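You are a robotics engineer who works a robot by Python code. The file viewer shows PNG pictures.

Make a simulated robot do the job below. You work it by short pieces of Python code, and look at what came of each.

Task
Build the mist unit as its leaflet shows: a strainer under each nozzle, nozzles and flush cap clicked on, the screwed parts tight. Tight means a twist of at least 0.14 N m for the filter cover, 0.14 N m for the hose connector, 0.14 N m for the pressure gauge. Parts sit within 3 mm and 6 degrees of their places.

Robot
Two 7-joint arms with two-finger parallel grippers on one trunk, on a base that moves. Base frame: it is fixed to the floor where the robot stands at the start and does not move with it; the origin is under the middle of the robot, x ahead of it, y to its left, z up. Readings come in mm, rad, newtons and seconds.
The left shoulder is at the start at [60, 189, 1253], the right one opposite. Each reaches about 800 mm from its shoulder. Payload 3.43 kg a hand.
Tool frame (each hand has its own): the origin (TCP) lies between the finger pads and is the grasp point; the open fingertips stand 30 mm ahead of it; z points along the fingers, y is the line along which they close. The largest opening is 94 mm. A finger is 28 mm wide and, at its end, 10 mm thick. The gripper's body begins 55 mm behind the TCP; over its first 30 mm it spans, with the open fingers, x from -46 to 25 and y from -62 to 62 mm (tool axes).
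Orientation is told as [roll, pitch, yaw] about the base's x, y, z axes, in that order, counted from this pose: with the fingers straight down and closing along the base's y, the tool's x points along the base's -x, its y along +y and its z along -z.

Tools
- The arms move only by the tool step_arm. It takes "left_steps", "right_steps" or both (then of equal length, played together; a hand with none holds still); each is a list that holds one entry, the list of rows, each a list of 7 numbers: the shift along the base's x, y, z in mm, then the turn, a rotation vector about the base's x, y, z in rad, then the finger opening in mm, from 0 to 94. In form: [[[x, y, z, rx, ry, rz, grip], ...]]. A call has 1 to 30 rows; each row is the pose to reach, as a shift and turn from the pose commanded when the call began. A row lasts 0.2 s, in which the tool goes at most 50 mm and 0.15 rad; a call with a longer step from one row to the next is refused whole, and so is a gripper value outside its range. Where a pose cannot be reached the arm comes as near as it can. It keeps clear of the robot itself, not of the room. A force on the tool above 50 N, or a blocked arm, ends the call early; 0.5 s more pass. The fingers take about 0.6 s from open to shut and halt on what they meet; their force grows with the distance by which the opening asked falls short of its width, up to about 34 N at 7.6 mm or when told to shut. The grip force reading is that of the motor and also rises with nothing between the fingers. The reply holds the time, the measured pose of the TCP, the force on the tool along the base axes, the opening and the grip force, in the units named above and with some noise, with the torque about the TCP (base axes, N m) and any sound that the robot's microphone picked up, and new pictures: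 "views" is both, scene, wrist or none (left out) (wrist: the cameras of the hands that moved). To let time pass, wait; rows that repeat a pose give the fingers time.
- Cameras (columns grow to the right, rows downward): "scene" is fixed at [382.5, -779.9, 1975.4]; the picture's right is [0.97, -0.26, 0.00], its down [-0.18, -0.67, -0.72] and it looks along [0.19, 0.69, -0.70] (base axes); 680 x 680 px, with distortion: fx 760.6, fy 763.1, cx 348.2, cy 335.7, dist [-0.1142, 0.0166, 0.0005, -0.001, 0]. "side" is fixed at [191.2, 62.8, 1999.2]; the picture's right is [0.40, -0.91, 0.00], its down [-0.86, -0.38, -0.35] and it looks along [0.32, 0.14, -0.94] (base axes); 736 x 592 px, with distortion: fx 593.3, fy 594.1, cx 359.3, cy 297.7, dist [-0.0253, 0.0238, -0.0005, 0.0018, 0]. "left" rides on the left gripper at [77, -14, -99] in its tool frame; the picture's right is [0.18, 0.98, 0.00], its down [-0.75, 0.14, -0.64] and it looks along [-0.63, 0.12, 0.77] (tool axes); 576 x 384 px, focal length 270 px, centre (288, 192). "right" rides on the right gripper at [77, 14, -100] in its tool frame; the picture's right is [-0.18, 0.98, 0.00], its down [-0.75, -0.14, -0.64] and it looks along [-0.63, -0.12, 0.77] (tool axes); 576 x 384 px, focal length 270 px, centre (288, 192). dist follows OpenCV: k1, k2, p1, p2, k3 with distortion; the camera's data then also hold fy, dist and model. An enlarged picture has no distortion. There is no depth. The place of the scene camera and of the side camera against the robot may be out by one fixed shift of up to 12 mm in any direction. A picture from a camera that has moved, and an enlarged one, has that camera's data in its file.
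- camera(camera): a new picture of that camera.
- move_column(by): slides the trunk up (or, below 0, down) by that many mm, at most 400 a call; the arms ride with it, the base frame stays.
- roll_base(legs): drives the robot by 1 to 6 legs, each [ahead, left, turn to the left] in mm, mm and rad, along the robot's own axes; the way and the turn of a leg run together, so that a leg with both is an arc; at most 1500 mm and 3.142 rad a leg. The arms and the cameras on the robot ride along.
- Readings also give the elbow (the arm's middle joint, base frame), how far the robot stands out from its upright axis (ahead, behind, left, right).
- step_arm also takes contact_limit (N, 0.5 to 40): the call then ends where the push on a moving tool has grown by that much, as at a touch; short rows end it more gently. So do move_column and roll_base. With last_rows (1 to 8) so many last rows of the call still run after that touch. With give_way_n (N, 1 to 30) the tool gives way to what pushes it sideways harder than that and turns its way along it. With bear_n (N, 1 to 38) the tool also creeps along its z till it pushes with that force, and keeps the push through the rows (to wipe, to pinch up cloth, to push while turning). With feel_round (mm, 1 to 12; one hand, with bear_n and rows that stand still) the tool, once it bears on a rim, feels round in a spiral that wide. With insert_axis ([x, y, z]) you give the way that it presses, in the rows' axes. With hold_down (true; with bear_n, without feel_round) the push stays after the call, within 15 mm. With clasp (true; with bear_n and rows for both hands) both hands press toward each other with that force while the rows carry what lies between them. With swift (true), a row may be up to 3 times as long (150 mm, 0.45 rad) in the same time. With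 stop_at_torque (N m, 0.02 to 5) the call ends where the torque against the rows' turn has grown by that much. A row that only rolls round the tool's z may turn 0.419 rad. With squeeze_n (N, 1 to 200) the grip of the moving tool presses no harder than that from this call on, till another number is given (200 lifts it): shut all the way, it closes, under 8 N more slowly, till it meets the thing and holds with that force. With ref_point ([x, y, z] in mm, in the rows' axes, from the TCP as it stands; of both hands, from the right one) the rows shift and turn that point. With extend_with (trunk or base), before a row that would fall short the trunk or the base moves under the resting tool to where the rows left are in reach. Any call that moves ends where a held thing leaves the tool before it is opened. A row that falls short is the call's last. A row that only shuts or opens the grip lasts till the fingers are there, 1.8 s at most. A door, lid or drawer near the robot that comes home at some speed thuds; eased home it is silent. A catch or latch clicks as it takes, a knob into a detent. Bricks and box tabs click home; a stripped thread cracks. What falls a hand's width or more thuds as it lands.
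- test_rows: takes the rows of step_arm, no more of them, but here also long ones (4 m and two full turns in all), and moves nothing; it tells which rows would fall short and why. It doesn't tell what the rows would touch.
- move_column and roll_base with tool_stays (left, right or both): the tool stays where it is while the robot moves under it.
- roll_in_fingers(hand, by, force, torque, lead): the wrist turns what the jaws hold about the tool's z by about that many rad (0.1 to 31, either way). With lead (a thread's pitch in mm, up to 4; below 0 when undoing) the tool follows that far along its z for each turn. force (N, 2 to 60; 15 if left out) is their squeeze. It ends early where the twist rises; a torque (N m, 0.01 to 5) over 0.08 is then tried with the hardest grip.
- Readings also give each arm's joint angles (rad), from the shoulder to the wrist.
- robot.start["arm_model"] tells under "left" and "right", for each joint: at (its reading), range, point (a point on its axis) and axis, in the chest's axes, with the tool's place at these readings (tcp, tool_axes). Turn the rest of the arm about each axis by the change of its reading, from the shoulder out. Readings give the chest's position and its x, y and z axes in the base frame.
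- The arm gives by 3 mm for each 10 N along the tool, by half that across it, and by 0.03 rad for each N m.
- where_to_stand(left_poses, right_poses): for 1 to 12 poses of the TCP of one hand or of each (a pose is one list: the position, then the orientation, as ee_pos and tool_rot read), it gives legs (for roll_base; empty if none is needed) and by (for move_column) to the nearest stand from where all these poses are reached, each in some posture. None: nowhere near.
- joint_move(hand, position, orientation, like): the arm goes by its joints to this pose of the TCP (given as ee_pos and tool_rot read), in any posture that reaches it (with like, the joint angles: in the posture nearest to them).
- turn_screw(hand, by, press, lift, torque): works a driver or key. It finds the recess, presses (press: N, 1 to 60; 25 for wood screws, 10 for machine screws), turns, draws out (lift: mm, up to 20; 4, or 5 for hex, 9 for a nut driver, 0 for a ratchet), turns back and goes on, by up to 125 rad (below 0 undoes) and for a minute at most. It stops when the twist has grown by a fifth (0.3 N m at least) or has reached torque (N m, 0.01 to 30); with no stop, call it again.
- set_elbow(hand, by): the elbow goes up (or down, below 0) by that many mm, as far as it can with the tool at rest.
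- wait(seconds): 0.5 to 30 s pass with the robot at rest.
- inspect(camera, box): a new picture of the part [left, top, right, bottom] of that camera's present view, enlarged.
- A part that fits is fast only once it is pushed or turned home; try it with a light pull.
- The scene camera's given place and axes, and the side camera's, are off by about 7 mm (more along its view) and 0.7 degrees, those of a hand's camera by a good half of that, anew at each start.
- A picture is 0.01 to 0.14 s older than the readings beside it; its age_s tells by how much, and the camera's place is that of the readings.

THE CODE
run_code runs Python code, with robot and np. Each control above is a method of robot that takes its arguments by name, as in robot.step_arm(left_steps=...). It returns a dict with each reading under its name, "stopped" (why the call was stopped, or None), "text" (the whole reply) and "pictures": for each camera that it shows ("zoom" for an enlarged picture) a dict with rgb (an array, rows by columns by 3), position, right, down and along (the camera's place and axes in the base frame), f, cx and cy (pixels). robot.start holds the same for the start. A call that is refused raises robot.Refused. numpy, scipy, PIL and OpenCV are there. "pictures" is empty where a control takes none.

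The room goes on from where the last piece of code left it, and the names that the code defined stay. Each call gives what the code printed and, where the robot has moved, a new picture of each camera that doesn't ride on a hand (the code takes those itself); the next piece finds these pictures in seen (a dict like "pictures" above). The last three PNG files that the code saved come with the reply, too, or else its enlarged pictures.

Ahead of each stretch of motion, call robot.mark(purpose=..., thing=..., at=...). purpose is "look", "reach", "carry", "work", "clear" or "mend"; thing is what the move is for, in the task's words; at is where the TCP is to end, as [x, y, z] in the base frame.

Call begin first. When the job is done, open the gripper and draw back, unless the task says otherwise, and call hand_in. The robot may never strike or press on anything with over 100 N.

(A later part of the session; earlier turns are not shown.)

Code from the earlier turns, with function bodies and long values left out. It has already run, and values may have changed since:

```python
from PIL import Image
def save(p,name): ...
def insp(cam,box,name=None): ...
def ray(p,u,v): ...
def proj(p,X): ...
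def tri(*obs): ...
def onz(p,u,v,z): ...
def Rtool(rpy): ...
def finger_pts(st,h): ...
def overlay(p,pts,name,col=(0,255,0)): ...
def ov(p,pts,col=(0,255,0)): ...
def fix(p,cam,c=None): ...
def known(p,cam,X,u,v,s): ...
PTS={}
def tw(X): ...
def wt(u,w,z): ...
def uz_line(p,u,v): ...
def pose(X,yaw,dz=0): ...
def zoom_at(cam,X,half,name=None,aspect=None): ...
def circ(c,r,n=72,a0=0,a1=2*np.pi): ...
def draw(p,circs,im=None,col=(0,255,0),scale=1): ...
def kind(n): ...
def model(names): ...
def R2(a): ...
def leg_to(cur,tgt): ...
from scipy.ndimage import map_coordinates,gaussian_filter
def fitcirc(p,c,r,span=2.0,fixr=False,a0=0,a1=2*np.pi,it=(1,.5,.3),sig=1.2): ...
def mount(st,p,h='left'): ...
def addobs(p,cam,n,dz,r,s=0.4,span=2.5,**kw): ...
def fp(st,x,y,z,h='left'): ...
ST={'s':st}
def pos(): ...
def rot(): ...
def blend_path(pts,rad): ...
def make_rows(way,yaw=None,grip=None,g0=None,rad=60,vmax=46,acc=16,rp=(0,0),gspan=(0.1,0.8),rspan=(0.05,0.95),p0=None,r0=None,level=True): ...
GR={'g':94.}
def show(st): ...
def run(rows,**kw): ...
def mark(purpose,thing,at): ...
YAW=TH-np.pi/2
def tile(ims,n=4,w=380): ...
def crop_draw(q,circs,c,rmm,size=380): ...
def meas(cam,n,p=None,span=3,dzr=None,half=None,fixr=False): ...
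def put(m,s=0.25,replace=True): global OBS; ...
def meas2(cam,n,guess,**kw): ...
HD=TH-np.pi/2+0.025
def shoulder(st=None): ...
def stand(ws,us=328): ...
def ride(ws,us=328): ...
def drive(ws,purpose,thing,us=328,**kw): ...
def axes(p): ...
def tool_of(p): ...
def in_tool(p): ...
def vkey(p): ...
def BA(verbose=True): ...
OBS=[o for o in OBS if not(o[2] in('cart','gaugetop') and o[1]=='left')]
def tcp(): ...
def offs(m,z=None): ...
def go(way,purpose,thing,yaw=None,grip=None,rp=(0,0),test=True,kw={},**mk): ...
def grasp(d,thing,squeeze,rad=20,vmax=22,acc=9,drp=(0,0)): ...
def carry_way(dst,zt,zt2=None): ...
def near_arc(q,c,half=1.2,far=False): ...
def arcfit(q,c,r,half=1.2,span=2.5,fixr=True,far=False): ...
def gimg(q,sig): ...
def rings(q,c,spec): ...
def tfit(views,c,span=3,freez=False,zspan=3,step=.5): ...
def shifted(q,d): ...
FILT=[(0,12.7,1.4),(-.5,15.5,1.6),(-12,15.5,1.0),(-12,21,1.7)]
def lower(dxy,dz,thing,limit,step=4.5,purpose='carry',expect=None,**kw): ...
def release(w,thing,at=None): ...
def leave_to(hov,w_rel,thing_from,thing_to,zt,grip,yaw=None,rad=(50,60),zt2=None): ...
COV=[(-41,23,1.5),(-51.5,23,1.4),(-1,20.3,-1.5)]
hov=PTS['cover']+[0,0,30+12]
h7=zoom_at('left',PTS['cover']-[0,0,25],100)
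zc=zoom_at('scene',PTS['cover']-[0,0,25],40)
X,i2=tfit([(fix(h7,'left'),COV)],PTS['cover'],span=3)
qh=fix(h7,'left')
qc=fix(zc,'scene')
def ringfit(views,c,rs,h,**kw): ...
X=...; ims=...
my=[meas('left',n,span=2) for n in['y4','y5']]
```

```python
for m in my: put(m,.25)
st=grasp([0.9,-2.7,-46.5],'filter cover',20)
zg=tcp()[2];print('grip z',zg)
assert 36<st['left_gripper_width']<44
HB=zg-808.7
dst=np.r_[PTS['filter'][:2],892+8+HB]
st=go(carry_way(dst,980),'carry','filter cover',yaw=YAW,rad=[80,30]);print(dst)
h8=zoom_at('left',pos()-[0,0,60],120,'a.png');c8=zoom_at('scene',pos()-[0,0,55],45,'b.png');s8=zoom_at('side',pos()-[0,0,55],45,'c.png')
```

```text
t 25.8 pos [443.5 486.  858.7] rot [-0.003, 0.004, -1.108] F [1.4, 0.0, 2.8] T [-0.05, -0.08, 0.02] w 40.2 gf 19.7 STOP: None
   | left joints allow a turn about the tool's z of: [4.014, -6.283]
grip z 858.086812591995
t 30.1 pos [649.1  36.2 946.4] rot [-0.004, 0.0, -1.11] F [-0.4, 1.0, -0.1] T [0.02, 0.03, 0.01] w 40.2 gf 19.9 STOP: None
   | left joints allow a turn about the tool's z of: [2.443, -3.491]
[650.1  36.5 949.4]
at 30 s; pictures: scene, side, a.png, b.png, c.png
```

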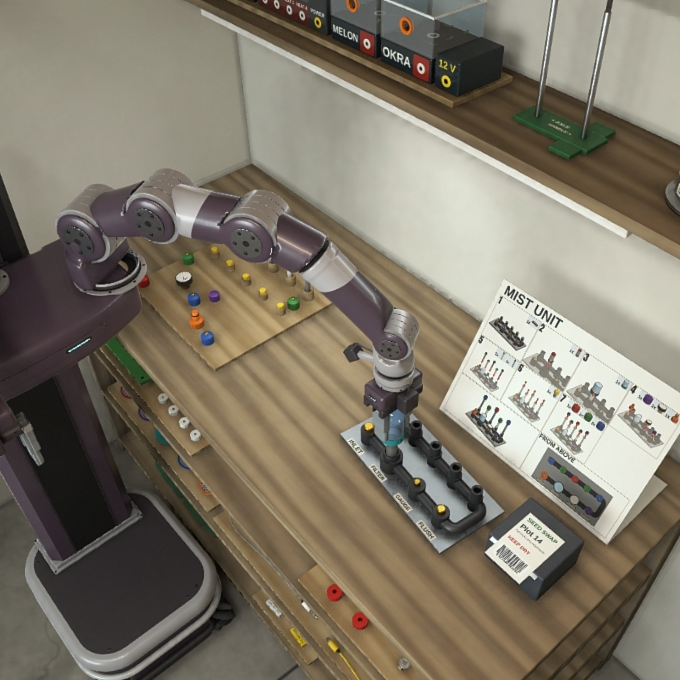

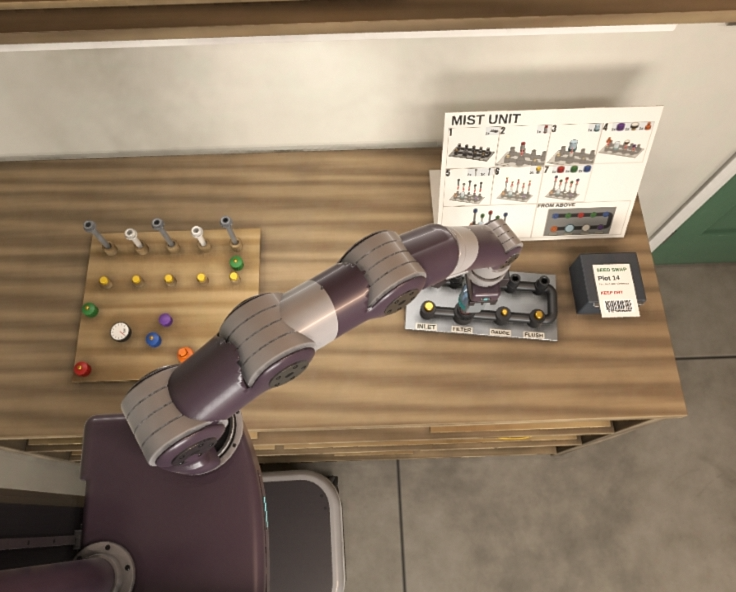

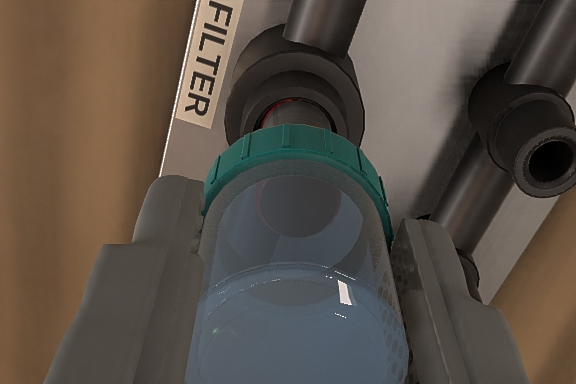

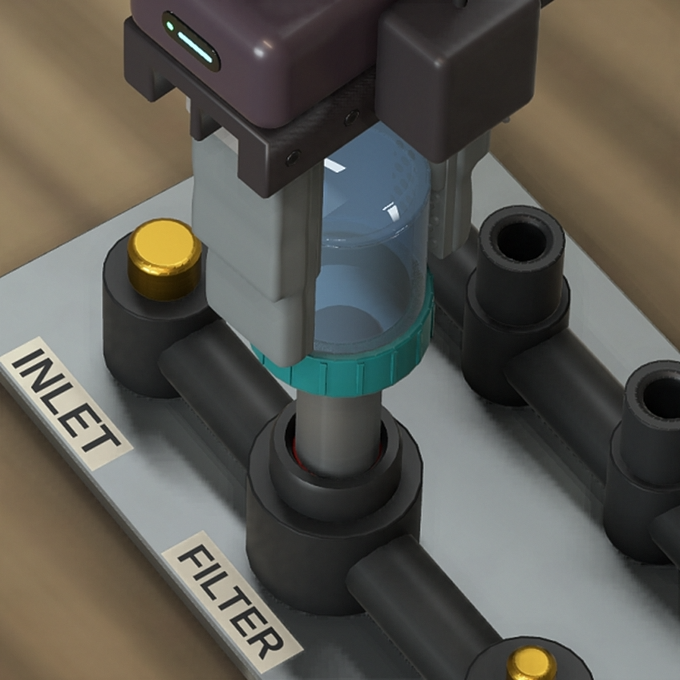

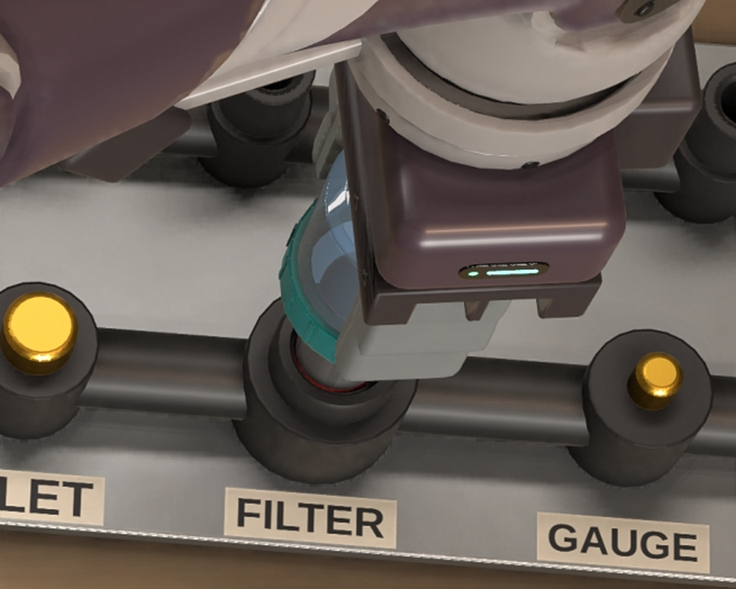

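```python
qh=fix(h8,'left');qc=fix(c8,'scene')
cn,i1=tfit([(qh,[(0,12.7,1.0),(-.5,15.5,1.1),(-12,15.5,1.0),(-12,21,1.5)])],PTS['filter']);print('seat in hand cam',cn-PTS['filter'])
m=meas('left','s2',span=2);print(m['c']-PTS['s2'],m['r'])
cs,i2=tfit([(qc,FILT)],PTS['filter']);print('seat in scene',cs-PTS['filter'])
RING=[(0,22.3,1.0),(14.3,22.3,1.0)]
X,i3=tfit([(shifted(qh,cn-PTS['filter']),RING),(shifted(qc,cs-PTS['filter']),RING)],tcp()-[0,0,HB],freez=True,span=2,zspan=2.25);print(X,'to go',PTS['filter']-X,'tcp',tcp(),tool_of(h8)[0]-(cn-PTS['filter']))
Image.fromarray(tile(i1+i2+i3,n=4)).save('a.png')
```

```text
seat in hand cam [0.3 0.8 0. ]
[0.3 0.6 0. ] 10.920492533690846
seat in scene [0.  0.1 0. ]
[649.3  35.8 897.6] to go [  0.8   0.7 -45.7] tcp [649.5  36.4 946.7] [649.5  35.8 947. ]
at 30 s; pictures: a.png
```

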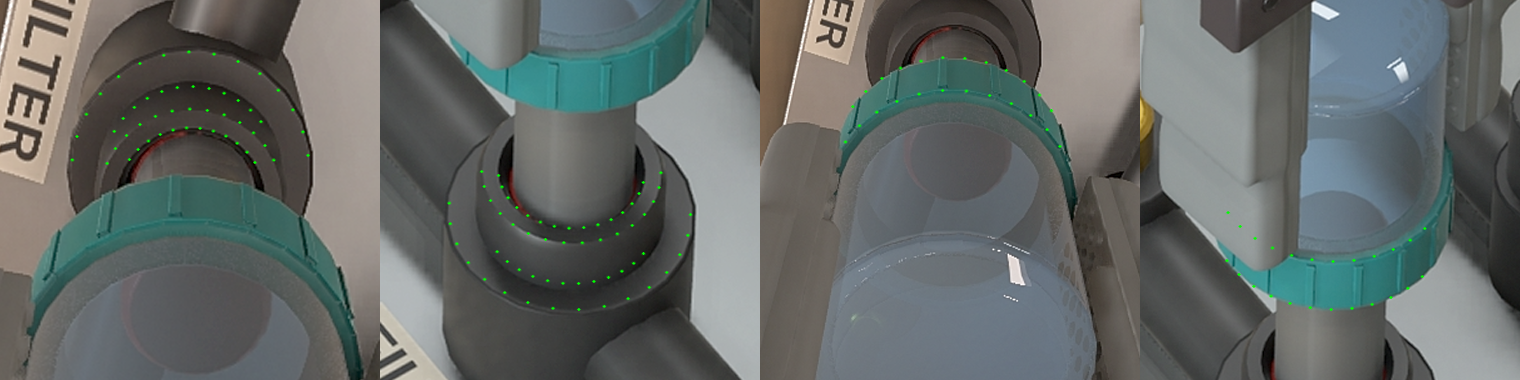

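```python
st=lower([.8,.7],-60,'filter cover',4,step=5,expect=-51)
print('bottom z',tcp()[2]-49.2)
c9=zoom_at('scene',PTS['filter']+[0,0,10],40,'a.png');h9=zoom_at('left',pos()-[0,0,45],120,'b.png')
```

```text
t 33.1 pos [649.3  36.6 894. ] rot [-0.004, -0.002, -1.11] F [0.8, -4.3, -2.6] T [0.06, -0.06, 0.01] w 40.0 gf 19.6 STOP: stopped in row 12 (left hand): the force on the tool changed by as much as was asked; the commanded pose now lies on the row's line, as far along as the tool got
   | left joints allow a turn about the tool's z of: [2.443, -3.491] | stopped in row 12 (left hand): the force on the tool changed by as much as was asked; the commanded pose now lies on the row's line, as far along as the tool got
   moved [  0.2   0.4 -52.4]
bottom z 844.8649838638257
at 33 s; pictures: scene, side, a.png, b.png
```

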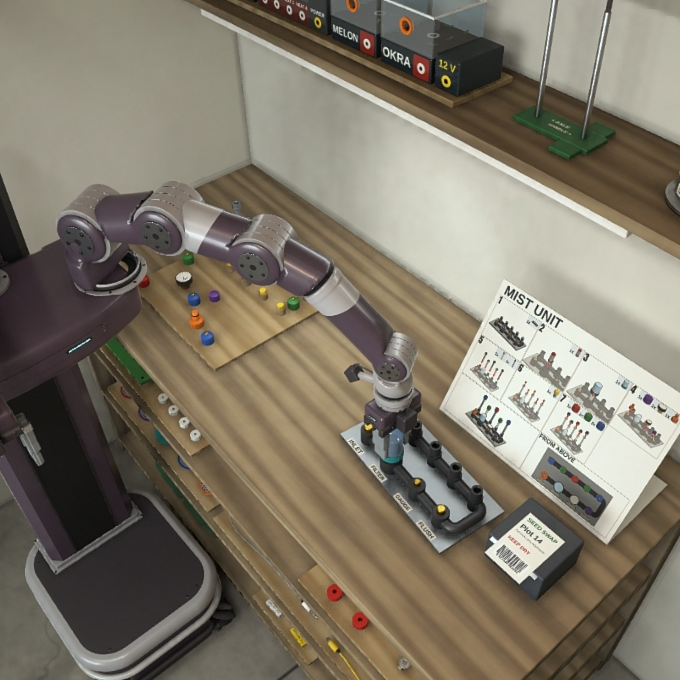

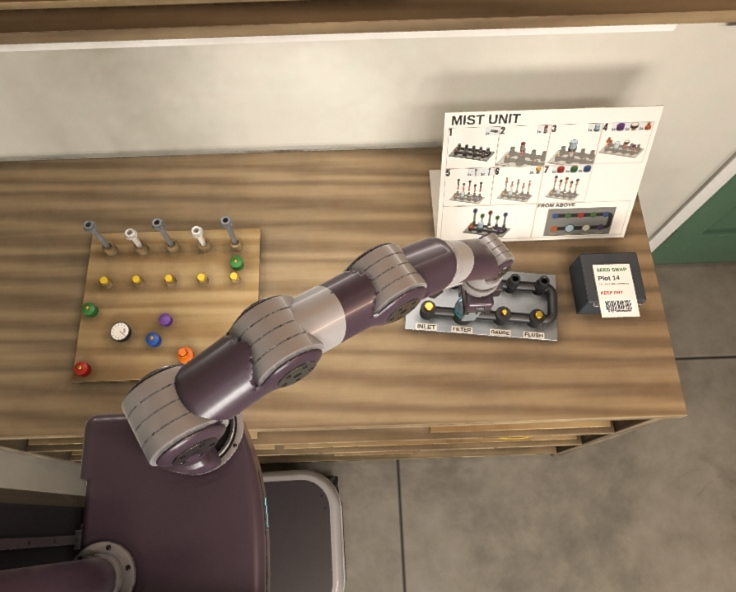

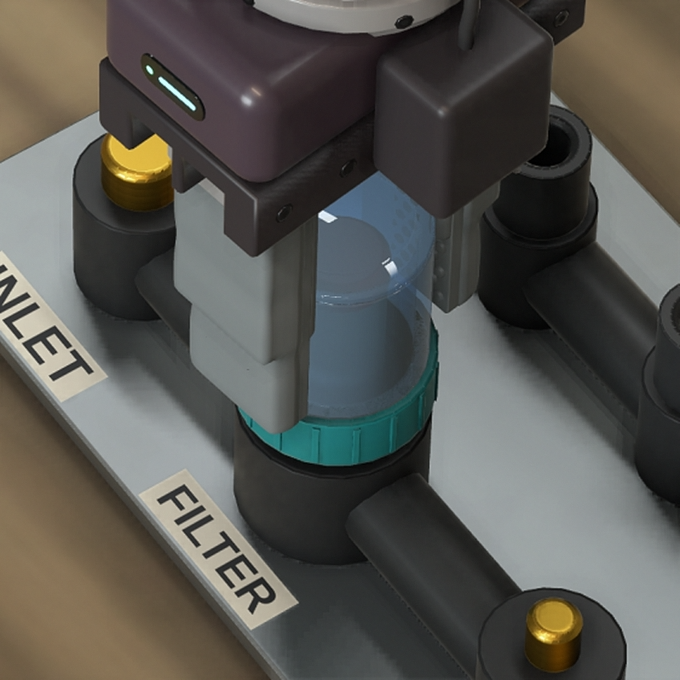

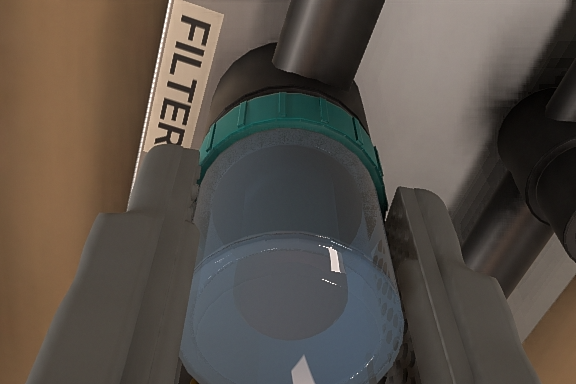

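```python
mark('work','filter cover',pos()-[0,0,4.5])
st=robot.roll_in_fingers(hand='left',by=14,force=15,torque=0.2,lead=3);ST['s']=st;show(st);print(st['left_joint angles'])
c10=zoom_at('scene',PTS['filter']+[0,0,10],40,'a.png');h10=zoom_at('left',pos()-[0,0,45],120,'b.png')
for n in['s1','s5','flush']:
    m=meas('scene',n,span=2);print(n,m['c']-PTS[n],m['e'])
```

```text
t 82.8 pos [651.2  36.8 890.2] rot [-0.004, -0.002, -2.552] F [0.0, -0.3, -0.1] T [0.01, 0.01, 0.02] w 61.0 gf 0.0 STOP: None
   | fingers rolled: 13.998 | strokes: 6
[0.506, 1.319, 0.239, 0.785, 0.0, 0.799, -1.97]
s1 [ 1.5 -2.6  0. ] 0.25015392211360243
s5 [-0.1  0.   0. ] 0.11800696177138625
flush [-0. -0.  0.] 0.10072153393216773
at 83 s; pictures: scene, side, a.png, b.png
```

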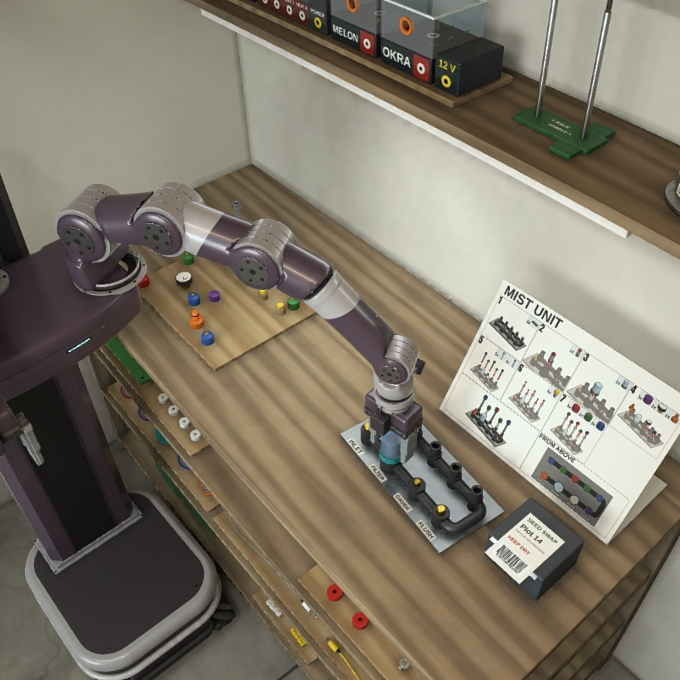

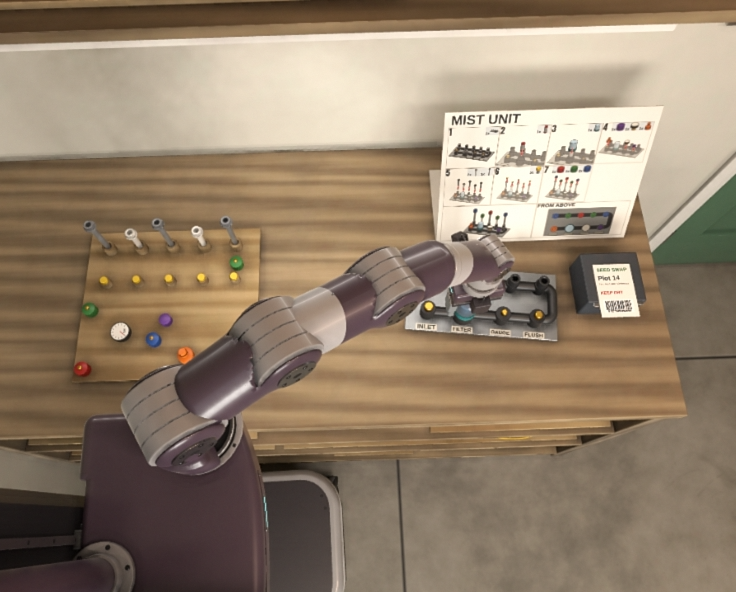

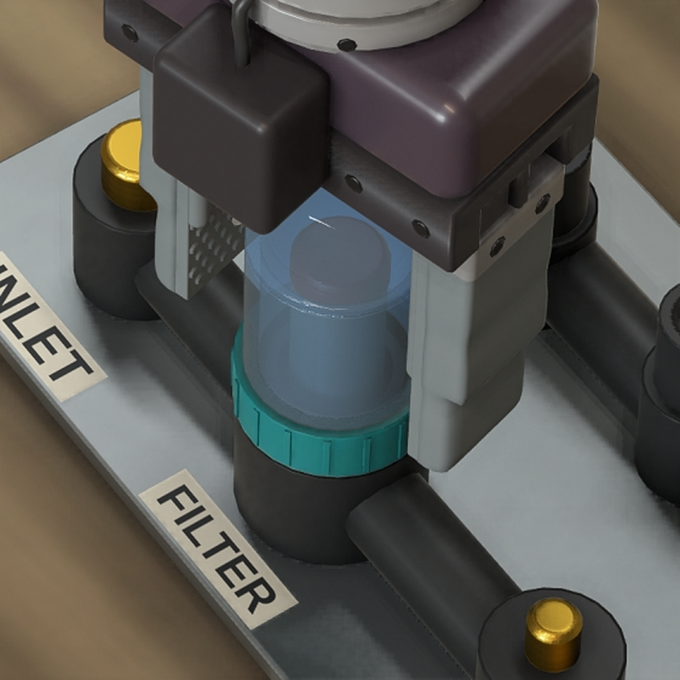

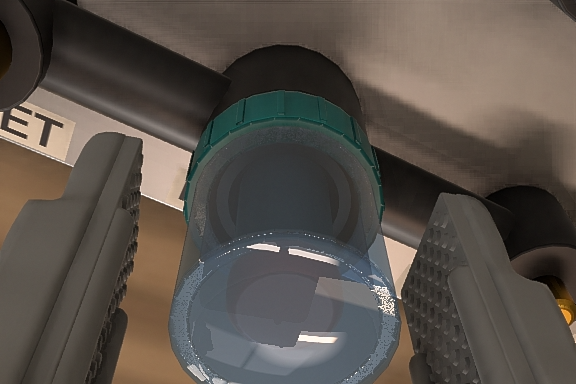

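```python
print(st['text'])
def zfit(q,c,spec,zs):
    "height of a part whose axis is known"
    P,T=rings(q,np.array(c,float),spec);uv=proj(q,c+P);t=proj(q,c+P+.1*T)-uv;t/=np.linalg.norm(t,axis=1)[:,None];n=np.c_[-t[:,1],t[:,0]]
    gx,gy=gimg(q,1.0);out=[]
    for z in zs:
        uv=proj(q,c+P+[0,0,z]);co=[uv[:,1],uv[:,0]]
        v=np.stack([map_coordinates(gx[...,k],co,order=1)*n[:,0]+map_coordinates(gy[...,k],co,order=1)*n[:,1] for k in range(3)])
        out.append(np.sqrt(np.linalg.norm(v,axis=0)).mean())
    return zs[int(np.argmax(out))]
seat=PTS['filter']-[0,0,12];zz=np.arange(-3,8,.05)
print('gap before',zfit(fix(c9,'scene'),seat,RING,zz),'now',zfit(fix(c10,'scene'),seat,RING,zz))
sa=zoom_at('scene',seat,20,'a.png');sb=zoom_at('side',seat,22,'b.png')
```

```text
time_s: 82.8
left_ee_pos: [651.2, 36.8, 890.2]
left_tool_rot: [-0.004, -0.002, -2.552]
left_contact_force: [0.0, -0.3, -0.1]
left_mean force: [0.0, 0.0, 0.33]
left_torque: [0.01, 0.01, 0.02]
left_gripper_width: 61.0
left_grasp_force: 0.0
left_joint angles: [0.506, 1.319, 0.239, 0.785, 0.0, 0.799, -1.97]
left_elbow: [467.1, 156.9, 1260.4]
right_ee_pos: [36.1, -54.3, 1134.3]
right_tool_rot: [0.0, 0.003, -1.087]
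right_contact_force: [0.3, 0.2, -0.1]
right_mean force: [0.1, -0.17, 0.03]
right_torque: [-0.05, 0.01, -0.01]
right_gripper_width: 93.9
right_grasp_force: 0.0
right_joint angles: [-0.185, 0.065, 0.253, 2.276, -0.002, 0.55, 0.187]
right_elbow: [-70.7, 79.7, 1554.9]
trunk travel left (down, up): [-826.0, 164.0]
robot x, y, heading: [8.9, 296.1, -1.087]
stands out: [579.0, 256.0, 550.0, 264.0]
chest position: [12.8, 292.3, 1254.3]
chest axes: [[0.4642, -0.8857, -0.0017], [0.8857, 0.4642, -0.001], [0.0016, -0.001, 1.0]]
fingers rolled: 13.998
strokes: 6
gap before 5.249999999999972 now 1.2999999999999847
at 83 s; pictures: a.png, b.png
```

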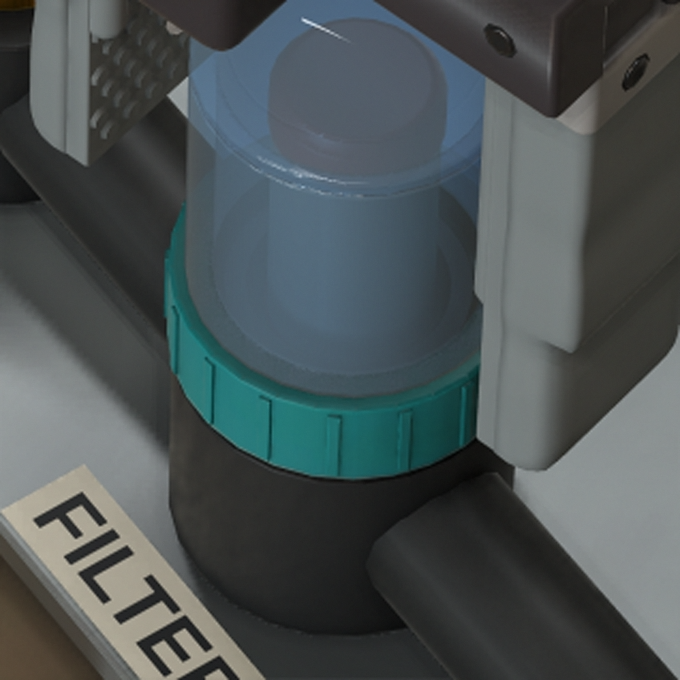

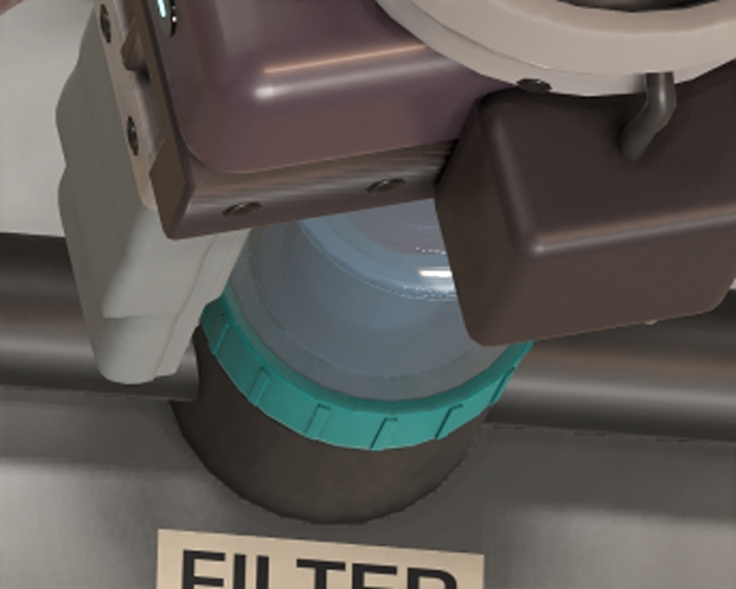

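```python
mark('work','filter cover',pos()-[0,0,1])
st=robot.roll_in_fingers(hand='left',by=7,force=15,torque=0.2,lead=2);ST['s']=st;show(st);print(st['left_joint angles'])
c11=zoom_at('scene',PTS['filter']+[0,0,10],40,'a.png')
print('gap',zfit(fix(c11,'scene'),seat,RING,zz))
for n in['s5','flush']:
    m=meas('scene',n,span=2);print(n,m['c']-PTS[n],m['e'])
```

```text
t 116.1 pos [649.8  33.7 889.3] rot [0.0, 0.012, -0.006] F [-0.1, -0.6, 0.6] T [-0.01, 0.01, -0.01] w 61.2 gf 0.1 STOP: the twist at the wrist rose to the torque asked for
   | fingers rolled: 4.346 | strokes: 4 | stopped: the twist at the wrist rose to the torque asked for
[0.508, 1.332, 0.234, 0.77, 0.01, 0.813, 0.567]
gap -0.20000000000000995
s5 [-0.1  0.   0. ] 0.10579743352502045
flush [-0.  0.  0.] 0.08963415253358323
at 116 s; pictures: scene, side, a.png
```

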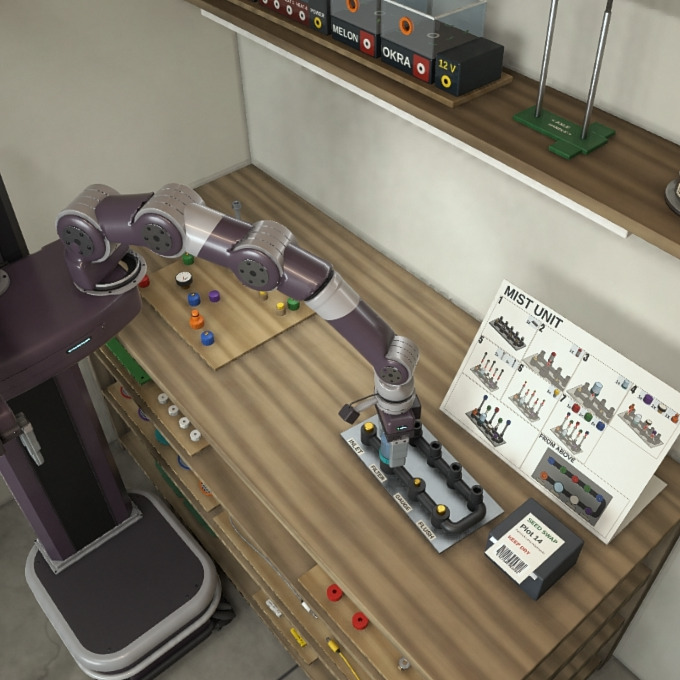

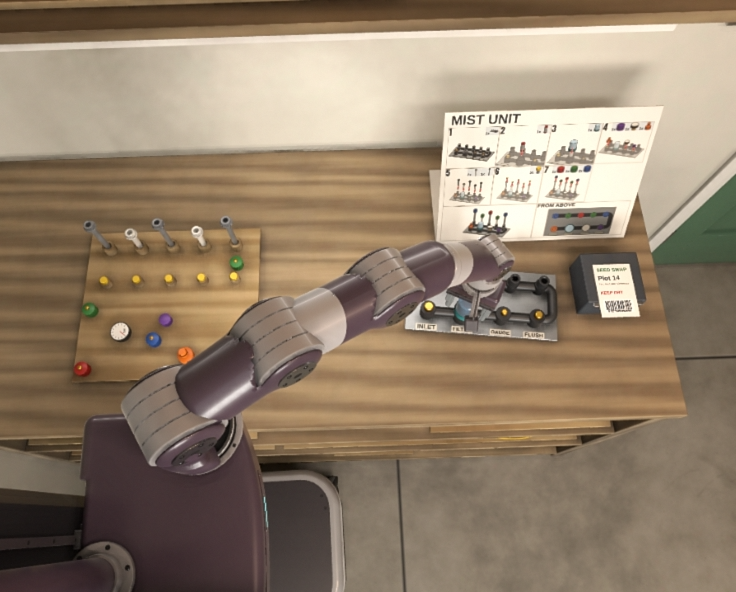

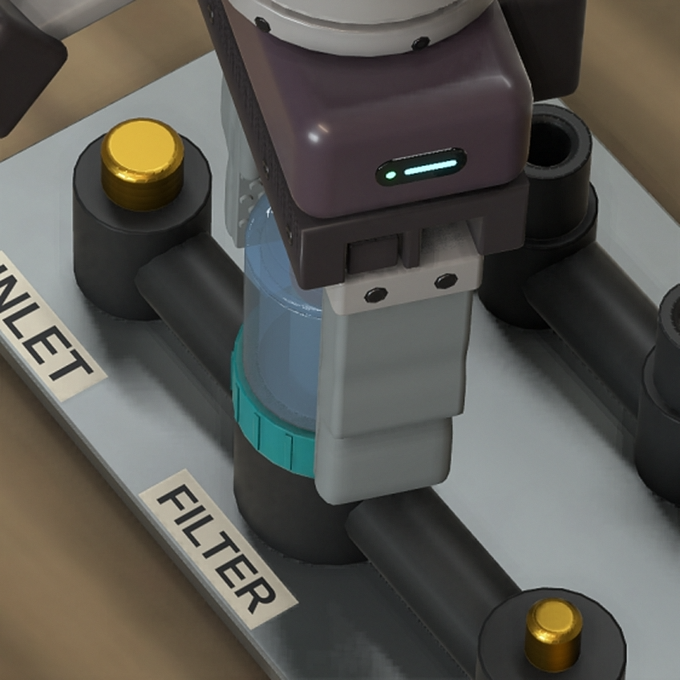

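```python
ims=[]
def both(n,dz=0,hs=35): return fix(zoom_at('scene',PTS[n]+[0,0,dz],hs),'scene'),fix(zoom_at('side',PTS[n]+[0,0,dz],hs),'side')
for n,lst in{'hose':[(824.5,16.2,1.7),(809,16.2,1.2),(847,7,3.1)],'gaugetop':[(838.5,18.1,3.1),(824,20,1.2)],'purple':[(824,12.45,3.1),(809,12.5,1.2)],'b1':[(827,13.6,3.1),(809,13.6,1.2)]}.items():
    qa,qb=both(n,-15)
    for z,r,h in lst:
        c=np.r_[PTS[n][:2],z]
        if h>3 or n=='hose' and z>820:
            X,im=tfit([(qa,[(0,r,h)]),(qb,[(0,r,h)])],c,span=1.5,freez=True,zspan=2.25);print(n,r,X,X-PTS[n]);ims+=im
        else: print(n,'edge r',r,'z',z+zfit(qa,c,[(0,r,h)],np.arange(-3,3,.1)))
Image.fromarray(tile(ims,n=4,w=350)).save('a.png')
```

```text
hose 16.2 [332.8 525.  824.1] [ -0.1   1.4 -22.8]
hose edge r 16.2 z 809.6
hose 7 [332.6 525.6 847.1] [-0.3  2.   0.2]
gaugetop 18.1 [318.7 668.1 838.2] [ 0.1 -0.1 -0. ]
gaugetop edge r 20 z 824.1
purple 12.45 [382.2 603.2 824.1] [-0.  -0.1 -0.4]
purple edge r 12.5 z 808.2
b1 13.6 [333.8 603.2 827.6] [-0.4  0.  -6.9]
b1 edge r 13.6 z 808.2
at 116 s; pictures: a.png
```

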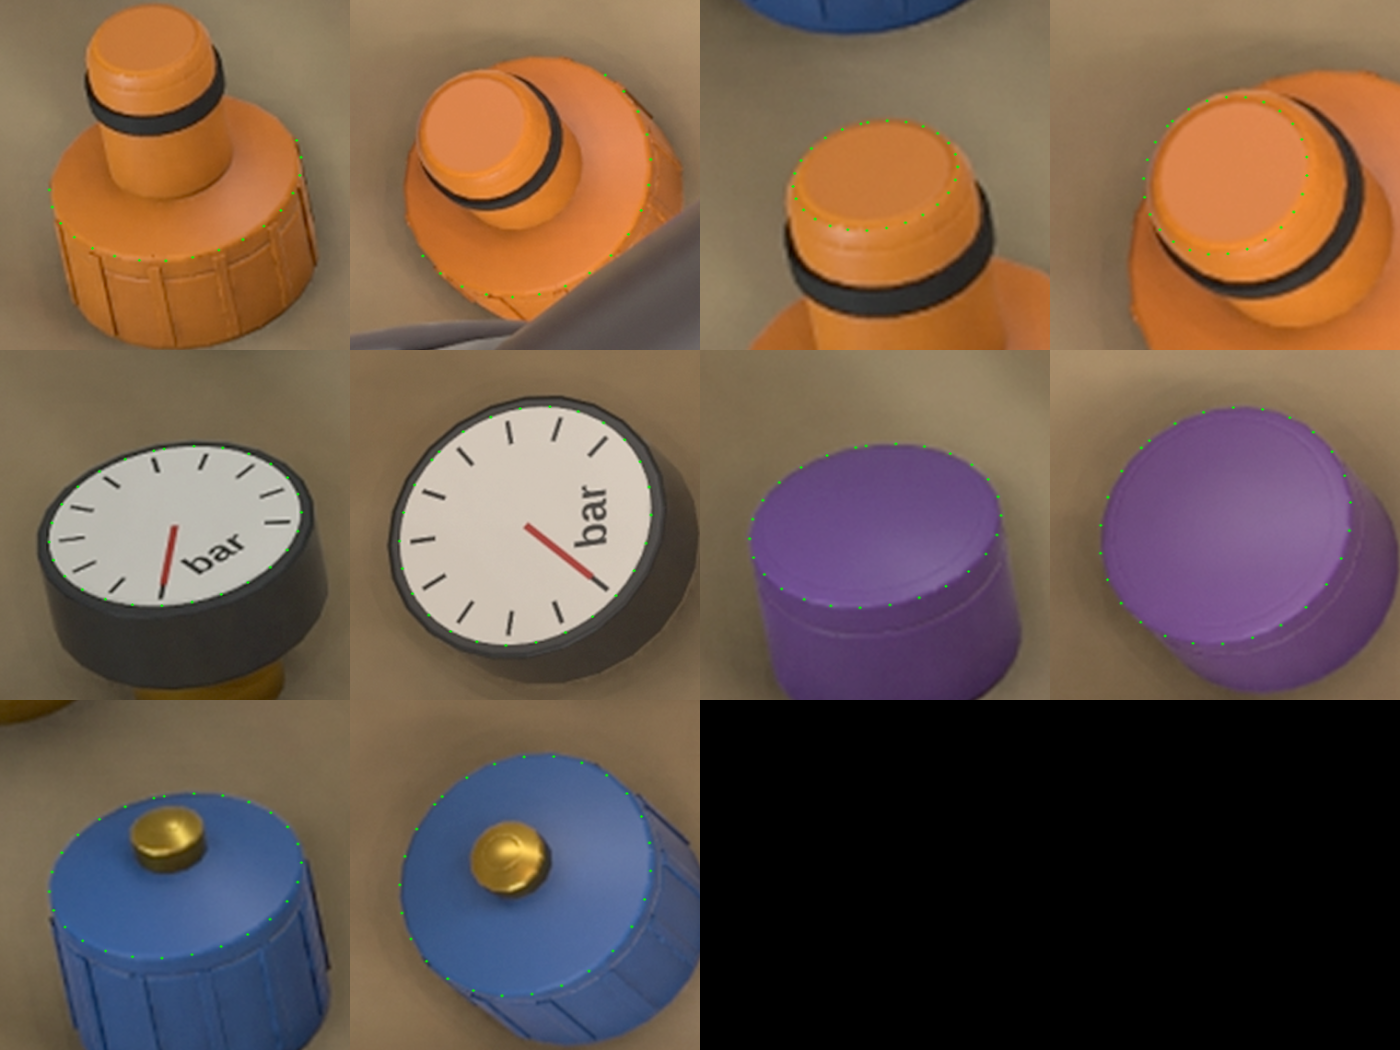

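```python
OBS=[o for o in OBS if o[2] not in('hose','cover','cart')]
PTS['hose']=np.array([332.7,525.3,847.1]);ZT=808.3
def sync(w=1.0,pred=None):
    F=np.array(ST['s']['left_contact_force']);F=np.where(np.abs(F)>1.2,F,0);m=tcp()-F*[.15,.15,.3]
    GR['cmd']=m if pred is None else pred+w*(m-pred)
def cmd(): return GR['cmd'].copy()
def run(rows,**kw):
    st=robot.step_arm(left_steps=[rows],views='none',**kw);ST['s']=st;GR['g']=rows[-1][6];show(st)
    pred=cmd()+np.array(rows[-1][:3])
    if st['stopped'] or 'bear_n' in kw:
        sync();
        if 'feel_round' not in kw: GR['cmd'][:2]=pred[:2]+.3*(GR['cmd'][:2]-pred[:2])
    else: sync(.35,pred)
    return st
_mr=make_rows
def make_rows(way,p0=None,**kw): return _mr(way,p0=cmd() if p0 is None else p0,**kw)
def carry_way(dst,zt,zt2=None):
    p0=cmd();return [np.r_[p0[:2],zt],np.r_[dst[:2],zt if zt2 is None else zt2],np.array(dst,float)]
def grasp(d,thing,squeeze,rad=20,vmax=22,acc=9,drp=(0,0)):
    p0=cmd();d=np.array(d,float);mark('reach',thing,p0+d)
    r0=np.r_[GR['rp'],rot()[2]];rp=GR['rp']+drp
    rows=make_rows([p0+[d[0],d[1],d[2]*.4],p0+d],rad=rad,vmax=vmax,acc=acc,r0=r0,rp=rp);GR['rp']=rp
    rows.append(rows[-1][:6]+[0.])
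    return run(rows,squeeze_n=squeeze)
def drive(ws,purpose,thing,us=328,**kw):
    mark(purpose,thing,ride(ws,us) if not kw else pos())
    lg=leg_to(ST['s']['robot x, y, heading'],stand(ws,us))
    st=robot.roll_base(legs=[lg],**kw);ST['s']=st;show(st);sync();print('   shoulder',shoulder(),'heading err %.3f'%(st['robot x, y, heading'][2]-HD));return st
def show(st):
    print('t %.1f'%st['time_s'],'pos',np.array(st['left_ee_pos']),'rot',st['left_tool_rot'],'F',st['left_contact_force'],'T',st['left_torque'],'w',st['left_gripper_width'],'gf',st['left_grasp_force'])
    kk=('time_s','left_','right_','trunk travel','robot x','stands out','chest ','left joints allow')
    ex=[l for l in st['text'].split('\n') if not l.startswith(kk) or l.startswith('left_mean')]
    if ex: print('   |',' | '.join(ex))
sync();GR['g']=61.;GR['rp']=np.array([0.001,0.010])
hov=PTS['hose']+[0,0,38]
st=go(carry_way(hov,990,960),'reach','hose connector',yaw=YAW,grip=50,rad=[55,60],rspan=(.12,.9));print(hov,cmd(),tcp())
HOSE=[(-23,16.2,1.5),(-38.3,16.2,1.1),(0,7,3.1)]
def look_part(n,spec,dz=-15,half=90,span=3):
    h=zoom_at('left',PTS[n]+[0,0,dz],half);P,R=tool_of(h);q=shifted(fix(h,'left'),[0,0,P[2]-(tcp()[2]+cmd()[2])/2])
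    X,im=tfit([(q,spec)],PTS[n],span=span);d=np.r_[(X-P)[:2],PTS[n][2]-(tcp()[2]+cmd()[2])/2]
    print(n,'hand camera offset',d,'by map',PTS[n]-tcp());return d,im
d,im=look_part('hose',HOSE);Image.fromarray(im[0]).save('a.png')
```

```text
t 120.9 pos [331.6 526.3 885.4] rot [-0.003, -0.001, -1.112] F [0.4, 0.1, -1.0] T [-0.01, -0.02, 0.02] w 49.6 gf 0.0
[332.7 525.3 885.1] [332.4 525.6 884.9] [331.8 526.1 884.5]
hose hand camera offset [  1.9  -2.4 -37.6] by map [  0.9  -0.8 -37.4]
at 121 s; pictures: scene, side, a.png
```

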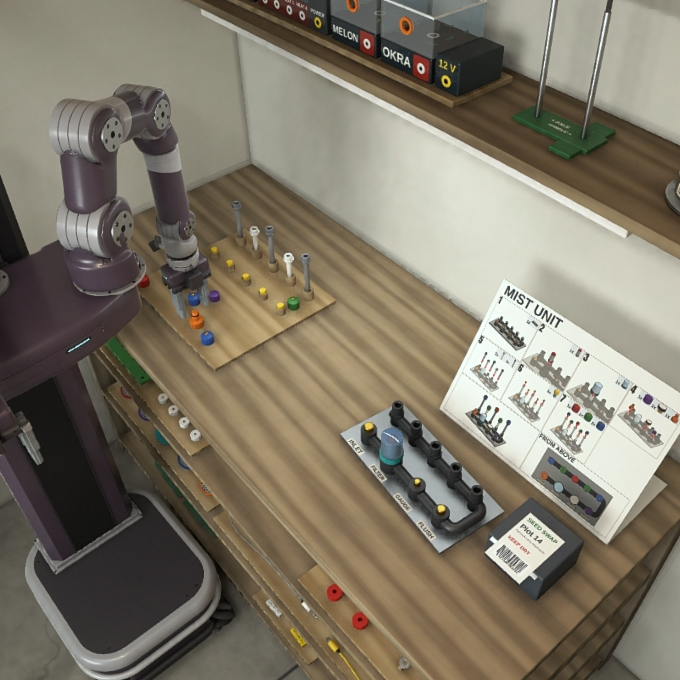

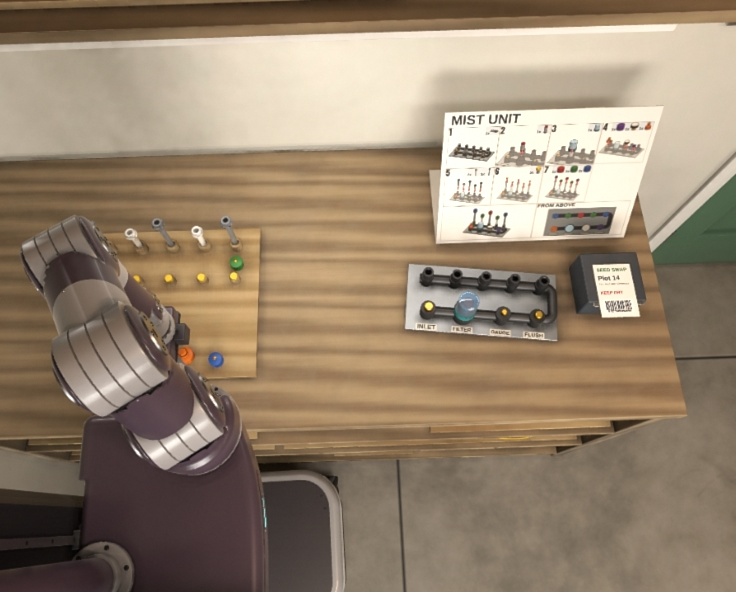

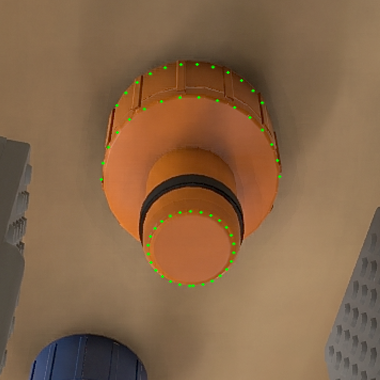

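```python
st=grasp([1.5,-1.8,ZT+32.5-884.7],'hose connector',20)
zg=(tcp()[2]+cmd()[2])/2;print('grip z',zg)
assert 28<st['left_gripper_width']<36
HB=zg-ZT
dst=PTS['inlet']+[0,0,6+HB]
st=go(carry_way(dst,945,925),'carry','hose connector',yaw=YAW,rad=[70,36]);print(dst,cmd(),tcp())
h12=zoom_at('left',pos()-[0,0,40],100,'a.png');c12=zoom_at('scene',pos()-[0,0,40],35,'b.png');s12=zoom_at('side',pos()-[0,0,40],35,'c.png')
```

```text
t 122.9 pos [334.9 525.5 841.9] rot [-0.007, 0.0, -1.112] F [-0.3, 0.1, 1.8] T [0.01, 0.02, -0.01] w 30.3 gf 15.7
grip z 841.2171404781199
t 127.3 pos [626.6 105.2 889.8] rot [-0.003, 0.004, -1.112] F [-0.8, 0.0, 0.1] T [-0.01, -0.03, 0.01] w 30.2 gf 19.8
[625.6 107.  890.6] [625.9 107.  890.6] [626.4 106.9 890.7]
at 127 s; pictures: scene, side, a.png, b.png, c.png
```

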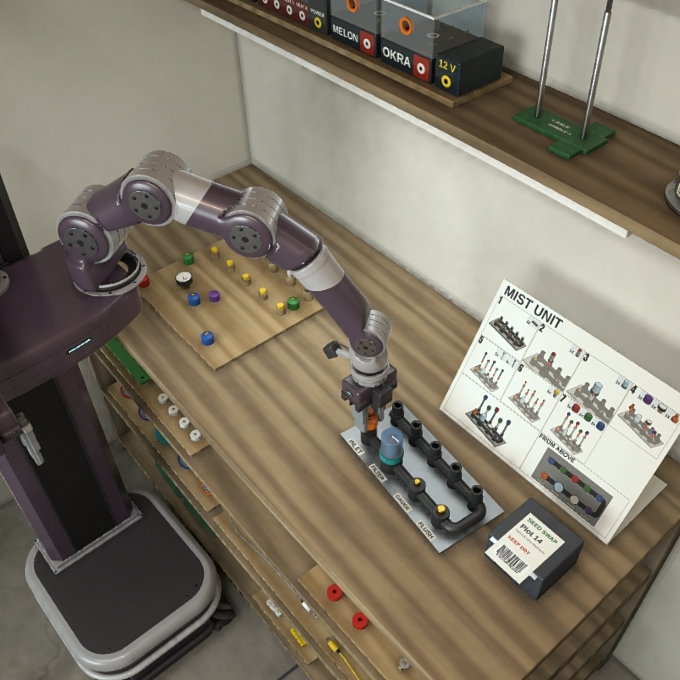

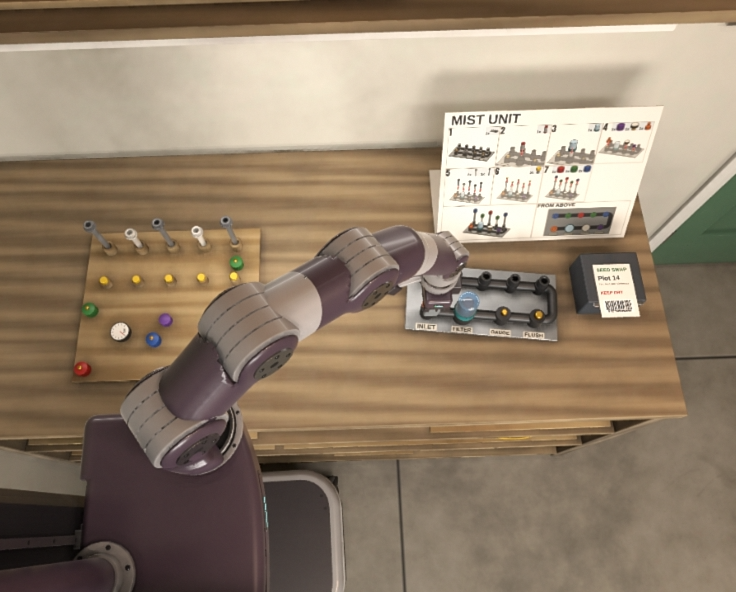

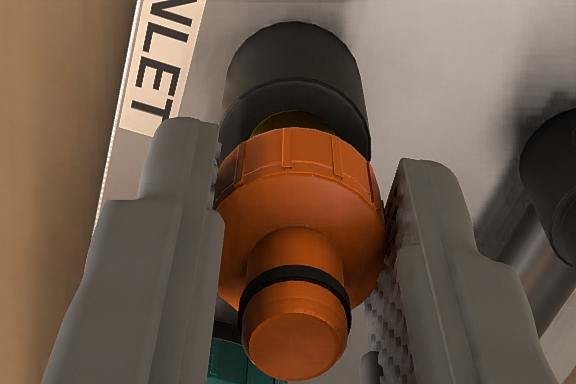

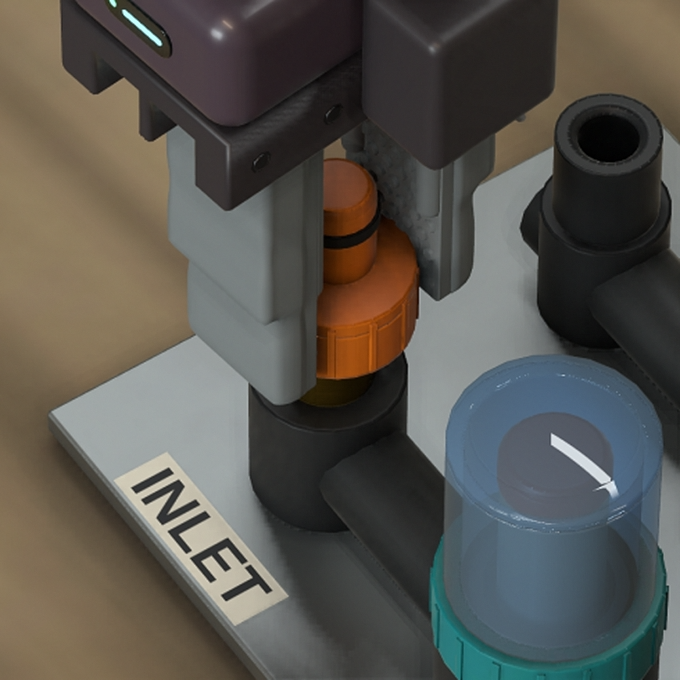

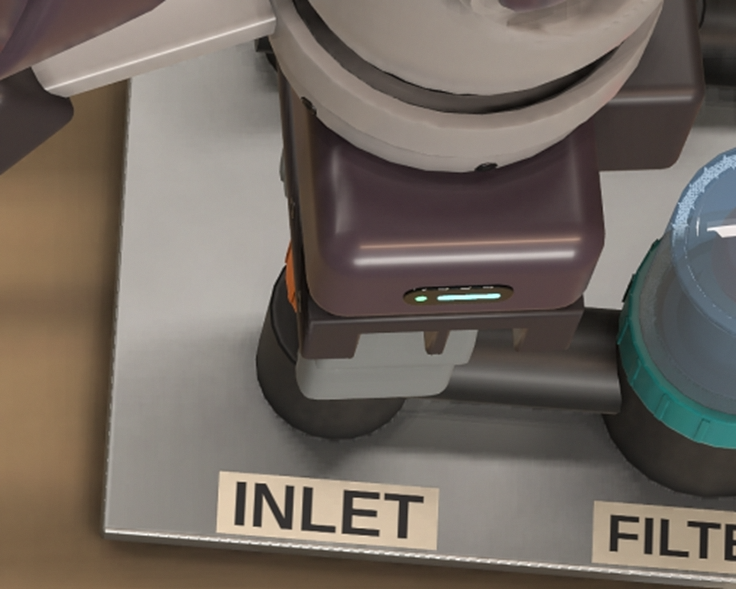

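```python
def align(T0,tspec,hspec_h,hspec_c,H0,h=None,c=None,tspec_c=None,span=2,half=100):
    if h is None: h=zoom_at('left',(T0+H0)/2,half)
    if c is None: c=zoom_at('scene',(T0+H0)/2,35)
    qh=fix(h,'left');qc=fix(c,'scene')
    cn,i1=tfit([(qh,tspec)],T0,span=2.5);cs,i2=tfit([(qc,tspec_c or tspec)],T0,span=1.5)
    X,i3=tfit([(shifted(qh,cn-T0),hspec_h),(shifted(qc,cs-T0),hspec_c)],H0,freez=True,span=span,zspan=2.25)
    P=tool_of(h)[0]-(cn-T0)
    print('target shift hand',(cn-T0)[:2],'scene',(cs-T0)[:2],'| held',X,'rel. TCP',X-P,'| to go',T0-X)
    Image.fromarray(tile(i1+i2+i3,n=4)).save('a.png');return T0-X
ZB=839.8
def boss(n,rs): z=PTS[n][2];return [(ZB-z,15,1.4),(806.5-z,15,1.2),(ZB-z,rs,.8)]
NUT=[(0,16.2,.9),(15.3,16.2,1.0),(38.5,7,1.5)]
d=align(PTS['inlet'],boss('inlet',9.5),NUT,[(0,16.2,.6),(15.3,16.2,.6)],tcp()-[0,0,HB-.4],h=h12,c=c12)
```

```text
target shift hand [0.3 2.4] scene [-0.7  0.4] | held [626.4 105.2 858.5] rel. TCP [  0.4  -1.1 -33. ] | to go [-0.8  1.8 -6.9]
at 127 s; pictures: a.png
```

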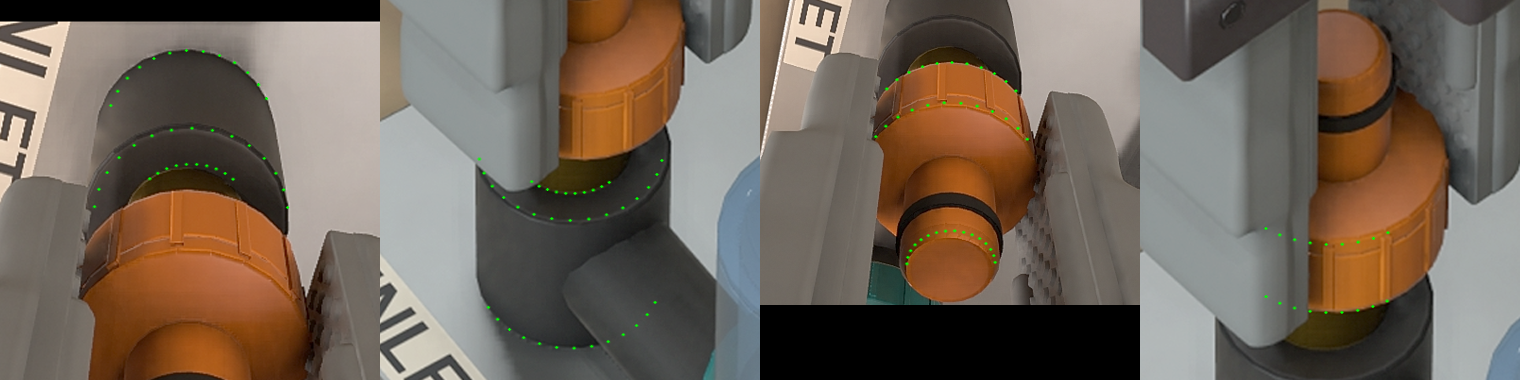

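```python
PTS['inlet']=PTS['inlet']+[-.5,.3,0]
st=lower([-.8,1.5],-20,'hose connector',4,step=4,expect=-13)
c13=zoom_at('scene',PTS['inlet'],35,'a.png')
NS=[(0,16.2,.7),(15.3,16.2,.7)]
print('gap',zfit(fix(c13,'scene'),np.r_[PTS['inlet'][:2],ZB],NS,np.arange(-3,14,.05)))
```

```text
t 128.7 pos [625.9 106.8 881. ] rot [-0.005, 0.004, -1.114] F [-1.6, -0.1, -1.3] T [-0.02, 0.03, 0.03] w 30.2 gf 20.4
   | stopped in row 4 (left hand): the force on the tool changed by as much as was asked; the commanded pose now lies on the row's line, as far along as the tool got
   moved [-0.7  1.6 -8.8]
gap 8.64999999999996
at 129 s; pictures: scene, side, a.png
```

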